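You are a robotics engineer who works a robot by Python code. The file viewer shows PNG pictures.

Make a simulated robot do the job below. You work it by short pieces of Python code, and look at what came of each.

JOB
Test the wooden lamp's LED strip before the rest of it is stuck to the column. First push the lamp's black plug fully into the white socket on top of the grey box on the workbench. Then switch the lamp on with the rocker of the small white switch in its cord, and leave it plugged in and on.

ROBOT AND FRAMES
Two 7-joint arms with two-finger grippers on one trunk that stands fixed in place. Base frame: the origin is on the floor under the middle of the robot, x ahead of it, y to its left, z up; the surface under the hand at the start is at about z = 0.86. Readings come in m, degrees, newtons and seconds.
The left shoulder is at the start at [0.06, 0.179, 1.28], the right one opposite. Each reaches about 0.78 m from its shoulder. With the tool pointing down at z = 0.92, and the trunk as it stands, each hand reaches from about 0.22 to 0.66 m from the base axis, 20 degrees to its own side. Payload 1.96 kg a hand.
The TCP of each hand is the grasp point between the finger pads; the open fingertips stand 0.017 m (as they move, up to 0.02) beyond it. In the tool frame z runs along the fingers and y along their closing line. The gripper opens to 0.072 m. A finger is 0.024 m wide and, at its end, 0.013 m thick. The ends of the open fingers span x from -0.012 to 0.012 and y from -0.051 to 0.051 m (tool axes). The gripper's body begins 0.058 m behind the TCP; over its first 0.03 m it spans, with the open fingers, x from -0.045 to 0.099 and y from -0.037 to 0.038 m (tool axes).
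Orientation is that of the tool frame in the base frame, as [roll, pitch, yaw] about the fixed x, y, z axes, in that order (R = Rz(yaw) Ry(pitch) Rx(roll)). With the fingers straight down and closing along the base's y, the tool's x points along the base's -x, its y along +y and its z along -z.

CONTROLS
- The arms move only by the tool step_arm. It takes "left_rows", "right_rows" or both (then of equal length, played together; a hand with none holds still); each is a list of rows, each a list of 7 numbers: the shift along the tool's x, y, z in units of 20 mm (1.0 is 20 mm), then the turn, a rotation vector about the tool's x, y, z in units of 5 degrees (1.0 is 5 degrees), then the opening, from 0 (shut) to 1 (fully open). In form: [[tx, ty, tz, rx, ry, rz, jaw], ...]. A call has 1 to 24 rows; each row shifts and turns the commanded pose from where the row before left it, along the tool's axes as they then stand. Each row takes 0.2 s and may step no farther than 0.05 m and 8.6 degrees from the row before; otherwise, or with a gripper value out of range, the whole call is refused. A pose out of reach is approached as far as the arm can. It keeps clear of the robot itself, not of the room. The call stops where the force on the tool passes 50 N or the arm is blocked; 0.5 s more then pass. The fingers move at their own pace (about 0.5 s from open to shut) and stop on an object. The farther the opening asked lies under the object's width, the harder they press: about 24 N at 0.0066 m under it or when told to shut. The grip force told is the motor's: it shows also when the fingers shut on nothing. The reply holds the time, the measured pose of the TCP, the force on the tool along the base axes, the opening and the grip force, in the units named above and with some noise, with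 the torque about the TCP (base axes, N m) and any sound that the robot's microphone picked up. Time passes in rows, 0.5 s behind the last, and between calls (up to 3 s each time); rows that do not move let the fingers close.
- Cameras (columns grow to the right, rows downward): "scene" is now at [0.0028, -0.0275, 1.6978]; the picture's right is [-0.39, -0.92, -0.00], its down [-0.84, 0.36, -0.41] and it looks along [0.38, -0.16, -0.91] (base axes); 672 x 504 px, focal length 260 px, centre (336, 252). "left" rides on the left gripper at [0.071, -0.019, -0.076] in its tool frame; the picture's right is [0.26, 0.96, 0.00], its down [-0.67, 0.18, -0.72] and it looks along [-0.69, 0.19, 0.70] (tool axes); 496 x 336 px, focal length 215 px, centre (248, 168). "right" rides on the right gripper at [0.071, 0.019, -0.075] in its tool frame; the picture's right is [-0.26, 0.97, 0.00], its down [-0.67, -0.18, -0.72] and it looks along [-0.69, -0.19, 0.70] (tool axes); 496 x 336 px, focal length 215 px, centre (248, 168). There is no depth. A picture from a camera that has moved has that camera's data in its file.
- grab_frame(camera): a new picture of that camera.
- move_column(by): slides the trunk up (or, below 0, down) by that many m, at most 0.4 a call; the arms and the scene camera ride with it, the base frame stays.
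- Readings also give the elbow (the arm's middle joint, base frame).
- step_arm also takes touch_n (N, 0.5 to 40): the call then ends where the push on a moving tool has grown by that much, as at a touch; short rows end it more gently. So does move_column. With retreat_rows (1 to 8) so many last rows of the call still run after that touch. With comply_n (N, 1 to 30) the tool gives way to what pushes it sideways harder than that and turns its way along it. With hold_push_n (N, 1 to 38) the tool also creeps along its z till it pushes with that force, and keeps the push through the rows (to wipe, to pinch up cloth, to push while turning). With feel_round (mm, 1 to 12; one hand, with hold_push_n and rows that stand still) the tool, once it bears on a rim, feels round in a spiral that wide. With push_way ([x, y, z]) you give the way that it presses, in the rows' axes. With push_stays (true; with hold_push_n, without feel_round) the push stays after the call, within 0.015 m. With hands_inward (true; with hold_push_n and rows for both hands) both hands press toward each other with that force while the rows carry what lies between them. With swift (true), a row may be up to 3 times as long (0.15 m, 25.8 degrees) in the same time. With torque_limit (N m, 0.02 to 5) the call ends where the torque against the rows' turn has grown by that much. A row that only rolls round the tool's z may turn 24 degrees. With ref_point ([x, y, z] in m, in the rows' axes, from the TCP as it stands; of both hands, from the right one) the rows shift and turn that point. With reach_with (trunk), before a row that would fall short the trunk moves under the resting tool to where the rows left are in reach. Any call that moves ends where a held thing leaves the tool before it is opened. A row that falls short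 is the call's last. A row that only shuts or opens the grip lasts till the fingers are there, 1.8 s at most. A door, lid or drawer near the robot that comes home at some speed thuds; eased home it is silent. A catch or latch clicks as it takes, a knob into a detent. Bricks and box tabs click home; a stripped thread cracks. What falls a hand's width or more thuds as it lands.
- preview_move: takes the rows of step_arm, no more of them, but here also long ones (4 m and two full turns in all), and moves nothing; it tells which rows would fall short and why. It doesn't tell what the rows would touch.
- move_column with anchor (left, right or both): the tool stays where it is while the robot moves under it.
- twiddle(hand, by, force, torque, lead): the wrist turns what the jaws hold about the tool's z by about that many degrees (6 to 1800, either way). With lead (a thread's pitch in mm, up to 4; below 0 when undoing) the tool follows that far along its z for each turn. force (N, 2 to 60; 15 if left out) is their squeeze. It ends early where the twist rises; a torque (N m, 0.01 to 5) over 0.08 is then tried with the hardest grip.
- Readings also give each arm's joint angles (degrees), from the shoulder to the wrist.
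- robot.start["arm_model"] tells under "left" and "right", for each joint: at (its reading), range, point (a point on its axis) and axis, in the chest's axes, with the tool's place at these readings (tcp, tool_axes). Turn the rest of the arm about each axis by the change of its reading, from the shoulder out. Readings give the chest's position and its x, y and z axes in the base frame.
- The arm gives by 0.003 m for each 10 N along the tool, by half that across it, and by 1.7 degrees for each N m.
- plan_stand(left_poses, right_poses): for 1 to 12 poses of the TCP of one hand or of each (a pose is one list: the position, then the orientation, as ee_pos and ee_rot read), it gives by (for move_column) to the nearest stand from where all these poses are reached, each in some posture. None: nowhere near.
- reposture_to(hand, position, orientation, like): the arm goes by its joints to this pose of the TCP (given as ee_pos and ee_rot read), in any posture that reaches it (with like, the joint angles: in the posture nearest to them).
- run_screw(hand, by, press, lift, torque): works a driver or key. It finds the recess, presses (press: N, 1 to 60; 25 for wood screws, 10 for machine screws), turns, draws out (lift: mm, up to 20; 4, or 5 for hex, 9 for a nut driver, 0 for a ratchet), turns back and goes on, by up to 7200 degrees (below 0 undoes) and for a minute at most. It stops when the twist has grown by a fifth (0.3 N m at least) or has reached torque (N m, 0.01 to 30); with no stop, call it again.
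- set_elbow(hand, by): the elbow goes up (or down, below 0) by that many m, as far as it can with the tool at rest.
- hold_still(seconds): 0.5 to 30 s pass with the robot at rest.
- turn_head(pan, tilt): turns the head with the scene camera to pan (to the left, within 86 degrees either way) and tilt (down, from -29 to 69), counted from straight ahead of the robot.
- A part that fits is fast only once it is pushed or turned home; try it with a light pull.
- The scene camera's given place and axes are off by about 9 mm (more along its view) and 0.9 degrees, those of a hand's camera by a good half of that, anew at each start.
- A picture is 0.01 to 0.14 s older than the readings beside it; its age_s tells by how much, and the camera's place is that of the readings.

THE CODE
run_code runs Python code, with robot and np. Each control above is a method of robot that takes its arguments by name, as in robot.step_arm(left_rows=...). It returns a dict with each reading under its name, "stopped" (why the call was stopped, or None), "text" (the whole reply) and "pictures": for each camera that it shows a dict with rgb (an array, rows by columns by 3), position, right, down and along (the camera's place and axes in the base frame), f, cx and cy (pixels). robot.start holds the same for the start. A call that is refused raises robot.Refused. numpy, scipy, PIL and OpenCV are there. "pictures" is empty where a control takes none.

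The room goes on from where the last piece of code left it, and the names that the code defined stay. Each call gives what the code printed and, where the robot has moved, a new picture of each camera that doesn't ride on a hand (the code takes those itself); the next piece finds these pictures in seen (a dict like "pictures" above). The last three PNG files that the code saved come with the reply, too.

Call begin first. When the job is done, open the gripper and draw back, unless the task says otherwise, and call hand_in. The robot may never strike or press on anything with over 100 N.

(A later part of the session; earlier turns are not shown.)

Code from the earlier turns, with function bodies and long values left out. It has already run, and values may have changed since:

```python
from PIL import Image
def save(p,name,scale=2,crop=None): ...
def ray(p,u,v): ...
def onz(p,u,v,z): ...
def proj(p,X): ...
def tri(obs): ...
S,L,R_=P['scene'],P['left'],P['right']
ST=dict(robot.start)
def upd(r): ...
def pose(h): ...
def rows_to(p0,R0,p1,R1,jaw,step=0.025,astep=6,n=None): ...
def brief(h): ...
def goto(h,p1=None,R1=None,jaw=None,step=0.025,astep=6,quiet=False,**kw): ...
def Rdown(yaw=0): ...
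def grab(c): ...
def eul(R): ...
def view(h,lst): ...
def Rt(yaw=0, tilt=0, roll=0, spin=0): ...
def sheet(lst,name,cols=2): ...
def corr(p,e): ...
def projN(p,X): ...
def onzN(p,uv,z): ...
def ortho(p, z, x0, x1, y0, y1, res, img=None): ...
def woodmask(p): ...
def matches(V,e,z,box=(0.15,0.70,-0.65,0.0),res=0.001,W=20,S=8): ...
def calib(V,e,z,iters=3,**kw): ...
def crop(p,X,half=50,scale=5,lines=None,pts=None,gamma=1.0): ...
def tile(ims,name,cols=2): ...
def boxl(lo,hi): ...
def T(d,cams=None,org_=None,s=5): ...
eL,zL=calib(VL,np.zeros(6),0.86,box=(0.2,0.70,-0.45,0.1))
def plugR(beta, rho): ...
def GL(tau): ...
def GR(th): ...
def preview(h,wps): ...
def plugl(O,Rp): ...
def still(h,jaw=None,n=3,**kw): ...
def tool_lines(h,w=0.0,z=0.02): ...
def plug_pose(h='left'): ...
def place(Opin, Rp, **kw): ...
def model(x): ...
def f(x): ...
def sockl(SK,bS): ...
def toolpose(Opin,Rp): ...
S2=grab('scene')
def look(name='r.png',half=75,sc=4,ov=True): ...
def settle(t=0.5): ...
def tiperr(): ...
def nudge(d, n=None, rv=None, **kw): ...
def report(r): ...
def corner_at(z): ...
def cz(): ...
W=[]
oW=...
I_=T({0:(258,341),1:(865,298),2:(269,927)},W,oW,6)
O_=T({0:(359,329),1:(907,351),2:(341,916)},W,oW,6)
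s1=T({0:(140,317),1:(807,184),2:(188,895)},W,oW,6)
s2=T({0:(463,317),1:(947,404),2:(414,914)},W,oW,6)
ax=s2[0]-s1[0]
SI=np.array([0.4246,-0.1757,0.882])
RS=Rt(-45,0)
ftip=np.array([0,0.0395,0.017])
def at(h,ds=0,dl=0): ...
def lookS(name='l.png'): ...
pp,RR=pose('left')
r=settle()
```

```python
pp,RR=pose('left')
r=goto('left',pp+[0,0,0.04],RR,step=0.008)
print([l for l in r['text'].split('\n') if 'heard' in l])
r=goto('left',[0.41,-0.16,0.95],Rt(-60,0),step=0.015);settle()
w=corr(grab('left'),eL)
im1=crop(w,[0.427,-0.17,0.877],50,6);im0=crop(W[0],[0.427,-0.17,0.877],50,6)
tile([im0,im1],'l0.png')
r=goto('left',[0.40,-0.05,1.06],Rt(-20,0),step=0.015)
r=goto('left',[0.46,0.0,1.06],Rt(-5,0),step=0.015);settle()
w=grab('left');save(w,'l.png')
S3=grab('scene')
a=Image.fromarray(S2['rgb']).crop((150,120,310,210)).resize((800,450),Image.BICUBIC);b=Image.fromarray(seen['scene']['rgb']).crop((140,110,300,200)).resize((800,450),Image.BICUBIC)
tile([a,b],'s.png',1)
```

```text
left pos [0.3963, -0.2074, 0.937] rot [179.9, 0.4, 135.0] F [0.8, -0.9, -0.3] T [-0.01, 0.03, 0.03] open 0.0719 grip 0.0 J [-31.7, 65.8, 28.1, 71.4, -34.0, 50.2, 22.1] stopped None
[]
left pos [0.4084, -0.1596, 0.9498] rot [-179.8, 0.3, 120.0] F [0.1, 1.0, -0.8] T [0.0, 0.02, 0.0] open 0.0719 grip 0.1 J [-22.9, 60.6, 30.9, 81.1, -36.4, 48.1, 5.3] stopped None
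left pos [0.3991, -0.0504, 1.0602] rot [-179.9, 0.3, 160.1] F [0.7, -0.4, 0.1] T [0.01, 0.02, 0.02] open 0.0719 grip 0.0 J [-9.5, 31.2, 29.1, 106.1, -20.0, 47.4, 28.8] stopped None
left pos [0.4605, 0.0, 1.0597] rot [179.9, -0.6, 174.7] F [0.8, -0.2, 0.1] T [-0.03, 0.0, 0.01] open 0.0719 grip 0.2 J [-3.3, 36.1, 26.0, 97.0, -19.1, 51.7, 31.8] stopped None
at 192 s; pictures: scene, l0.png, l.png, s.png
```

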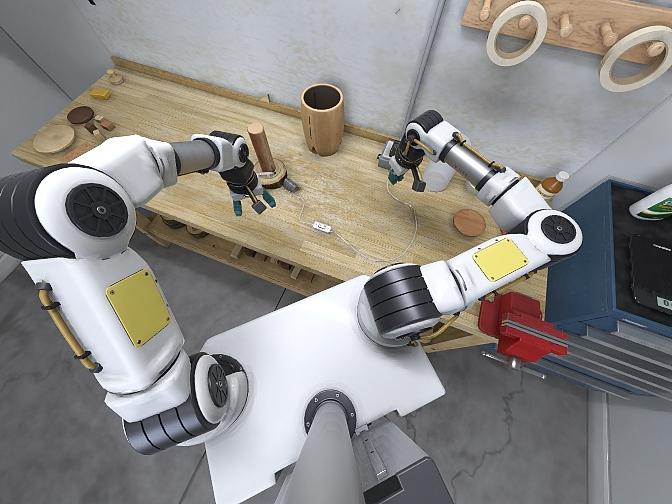

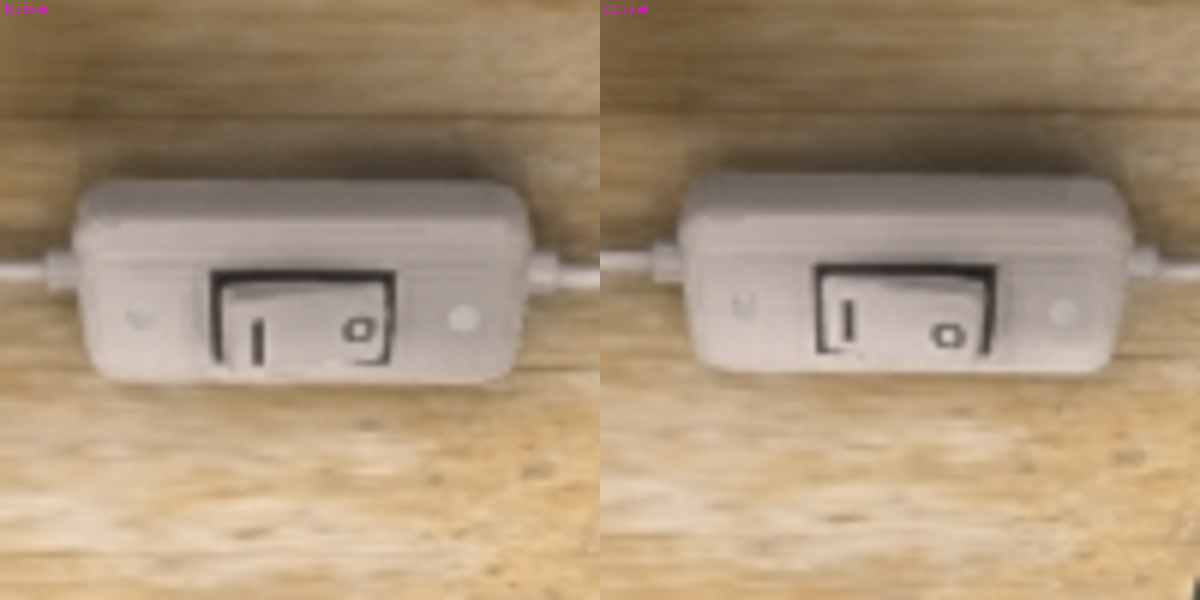

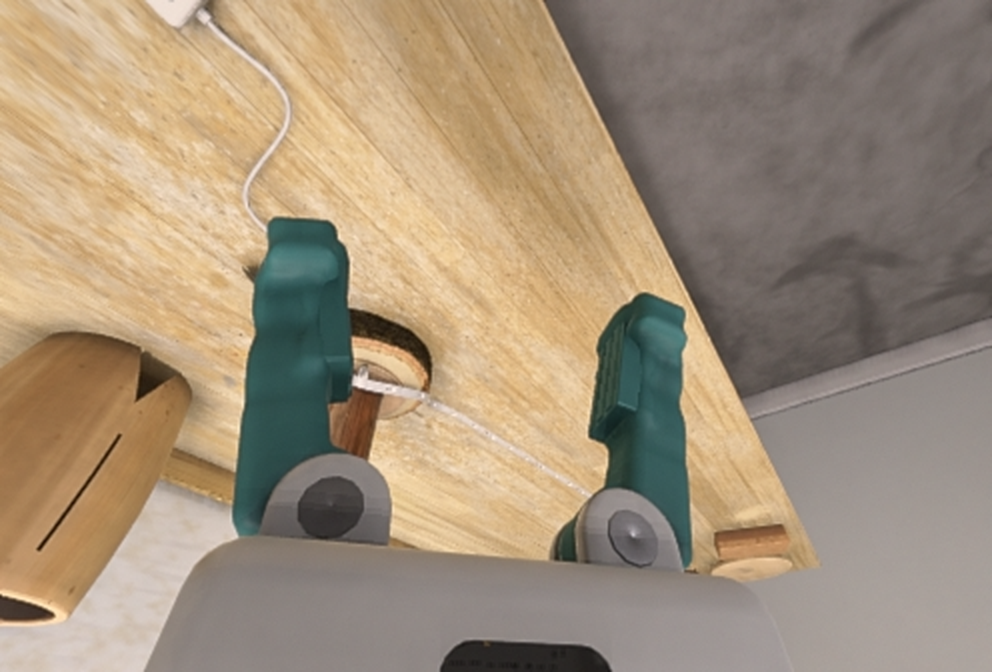

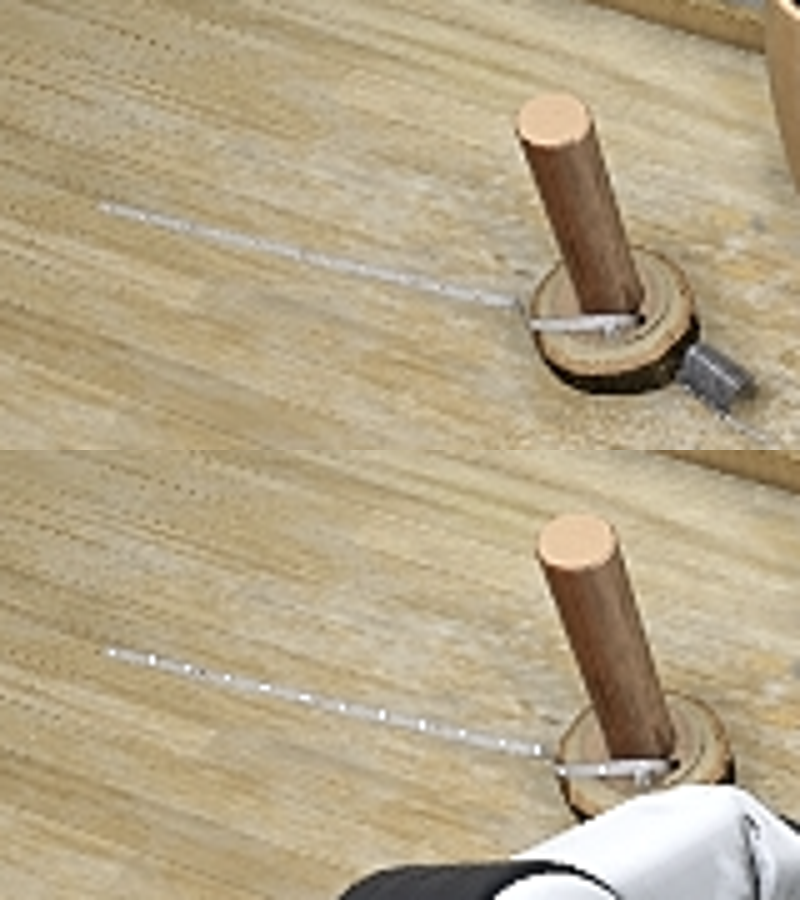

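```python
r=upd(robot.move_column(by=0.06))
r=still('right',1.0,3)
r=goto('left',[0.34,-0.08,1.13],Rt(-20,0),step=0.02)
settle(3)
S4=grab('scene')
box=(20,70,570,330)
a=Image.fromarray(S['rgb']).crop(box).resize((1100,520),Image.BICUBIC);b=Image.fromarray(S4['rgb']).crop(box).resize((1100,520),Image.BICUBIC)
tile([a,b],'s.png',1)
save(grab('right'),'r.png')
w=grab('left');save(w,'l.png')
brief('right')
```

```text
right pos [0.4043, -0.401, 1.1093] rot [180.0, 10.8, -172.5] F [-0.3, 0.1, 0.5] T [-0.02, 0.0, -0.02] open 0.0721 grip 0.1 J [98.2, 86.9, 91.1, 112.8, 91.7, -79.1, -172.7] stopped None
left pos [0.3382, -0.0821, 1.1292] rot [179.6, 0.3, 160.5] F [-0.4, -0.4, 0.2] T [-0.02, 0.0, -0.03] open 0.0719 grip 0.0 J [-14.9, 25.4, 32.4, 113.3, -19.3, 46.3, 38.7] stopped None
right pos [0.4045, -0.4011, 1.1092] rot [180.0, 10.8, -172.5] F [-0.1, 0.5, 0.3] T [0.01, 0.0, 0.05] open 0.0721 grip 0.1 J [98.0, 86.9, 91.0, 112.7, 91.7, -79.1, -172.6] stopped None
at 199 s; pictures: scene, s.png, r.png, l.png
```

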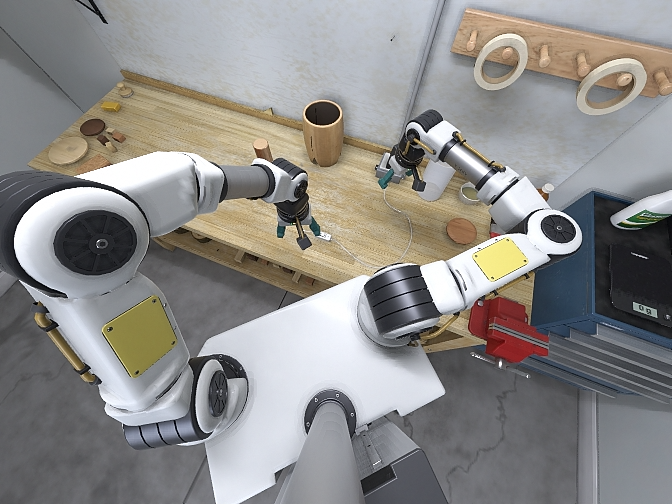

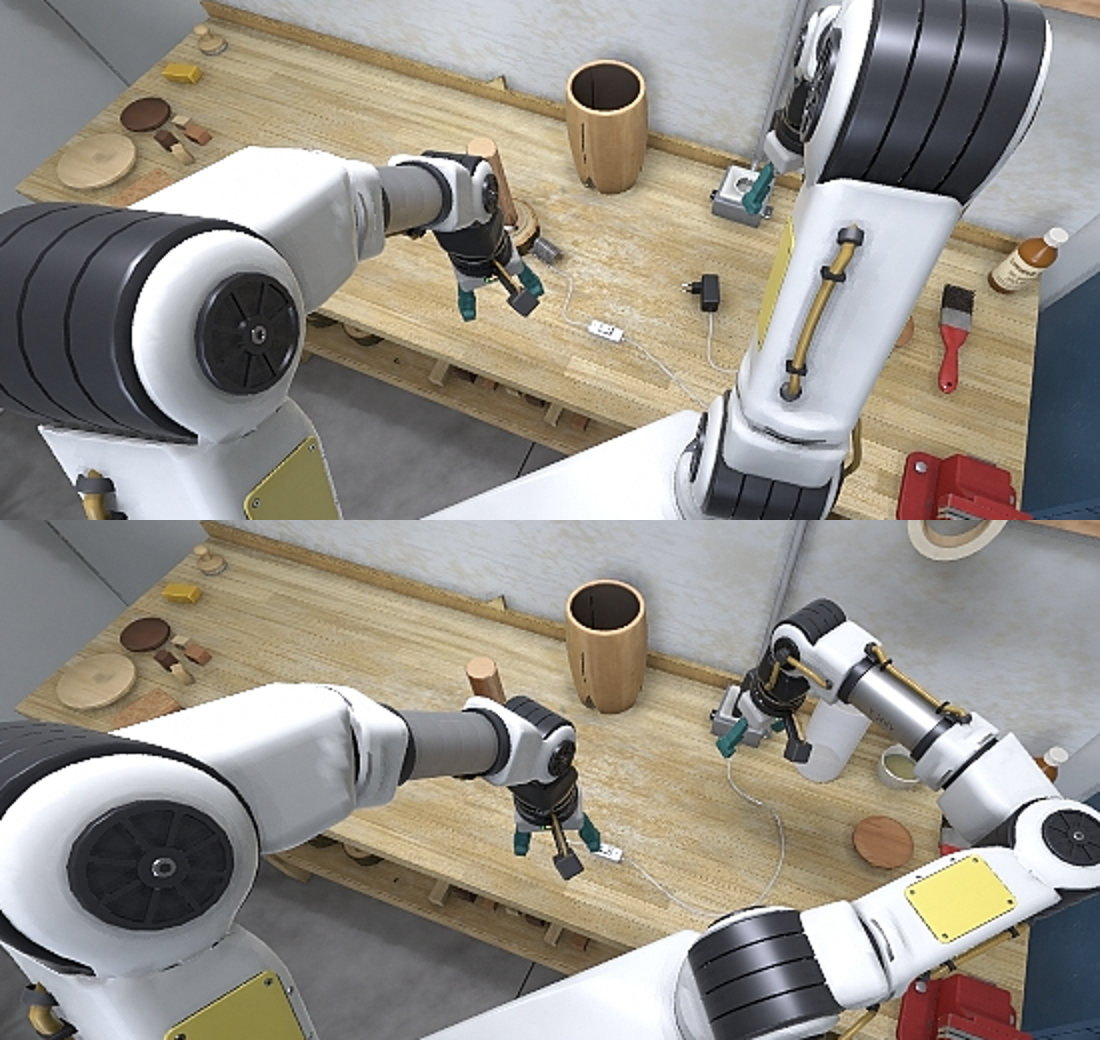

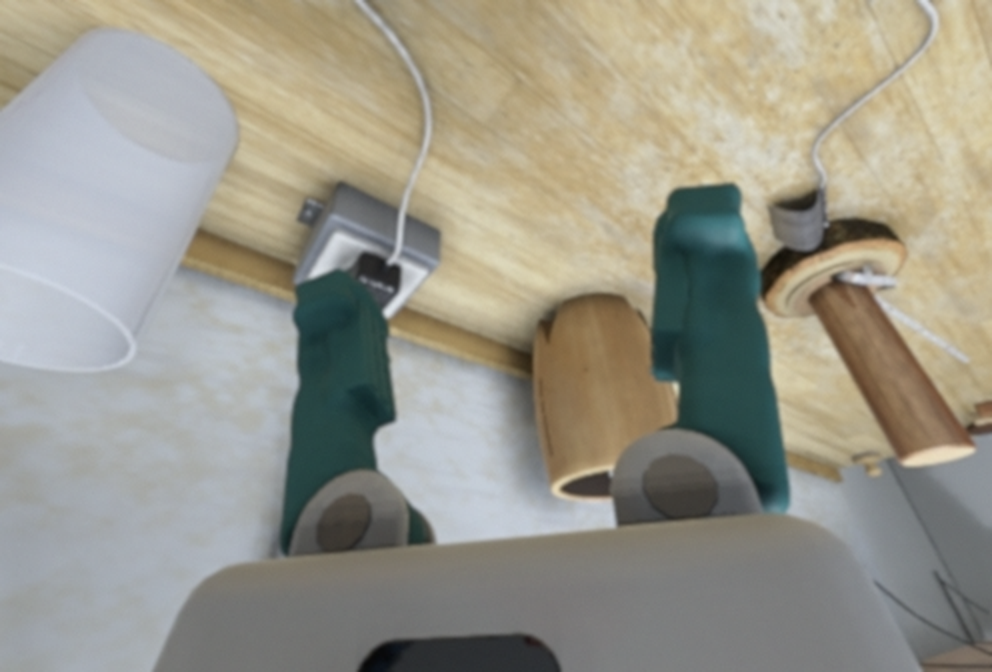

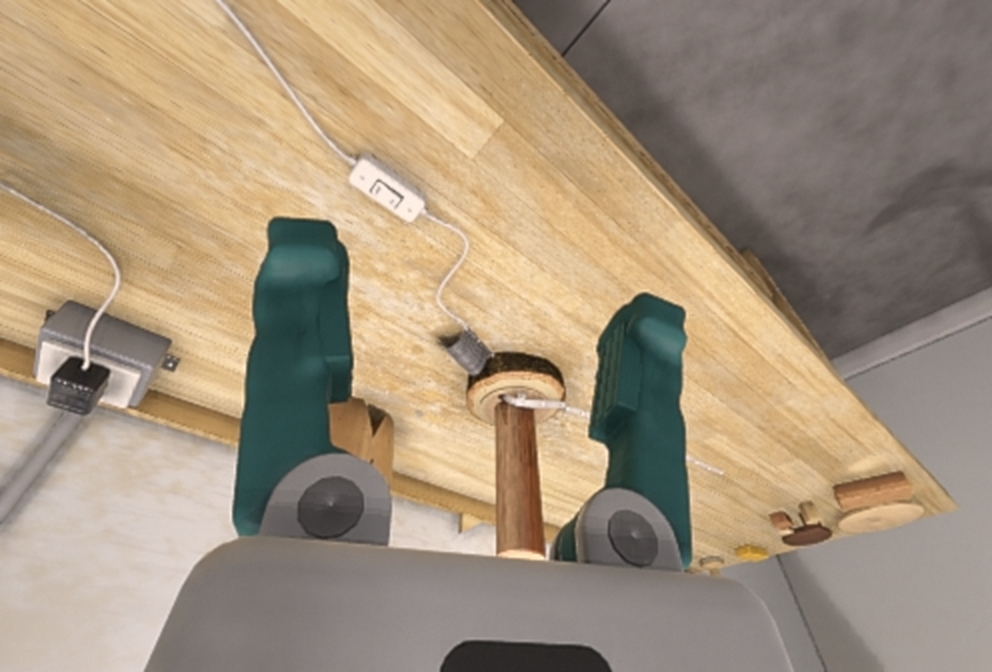

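Request:
hand_in()

```text
Handed in.
```

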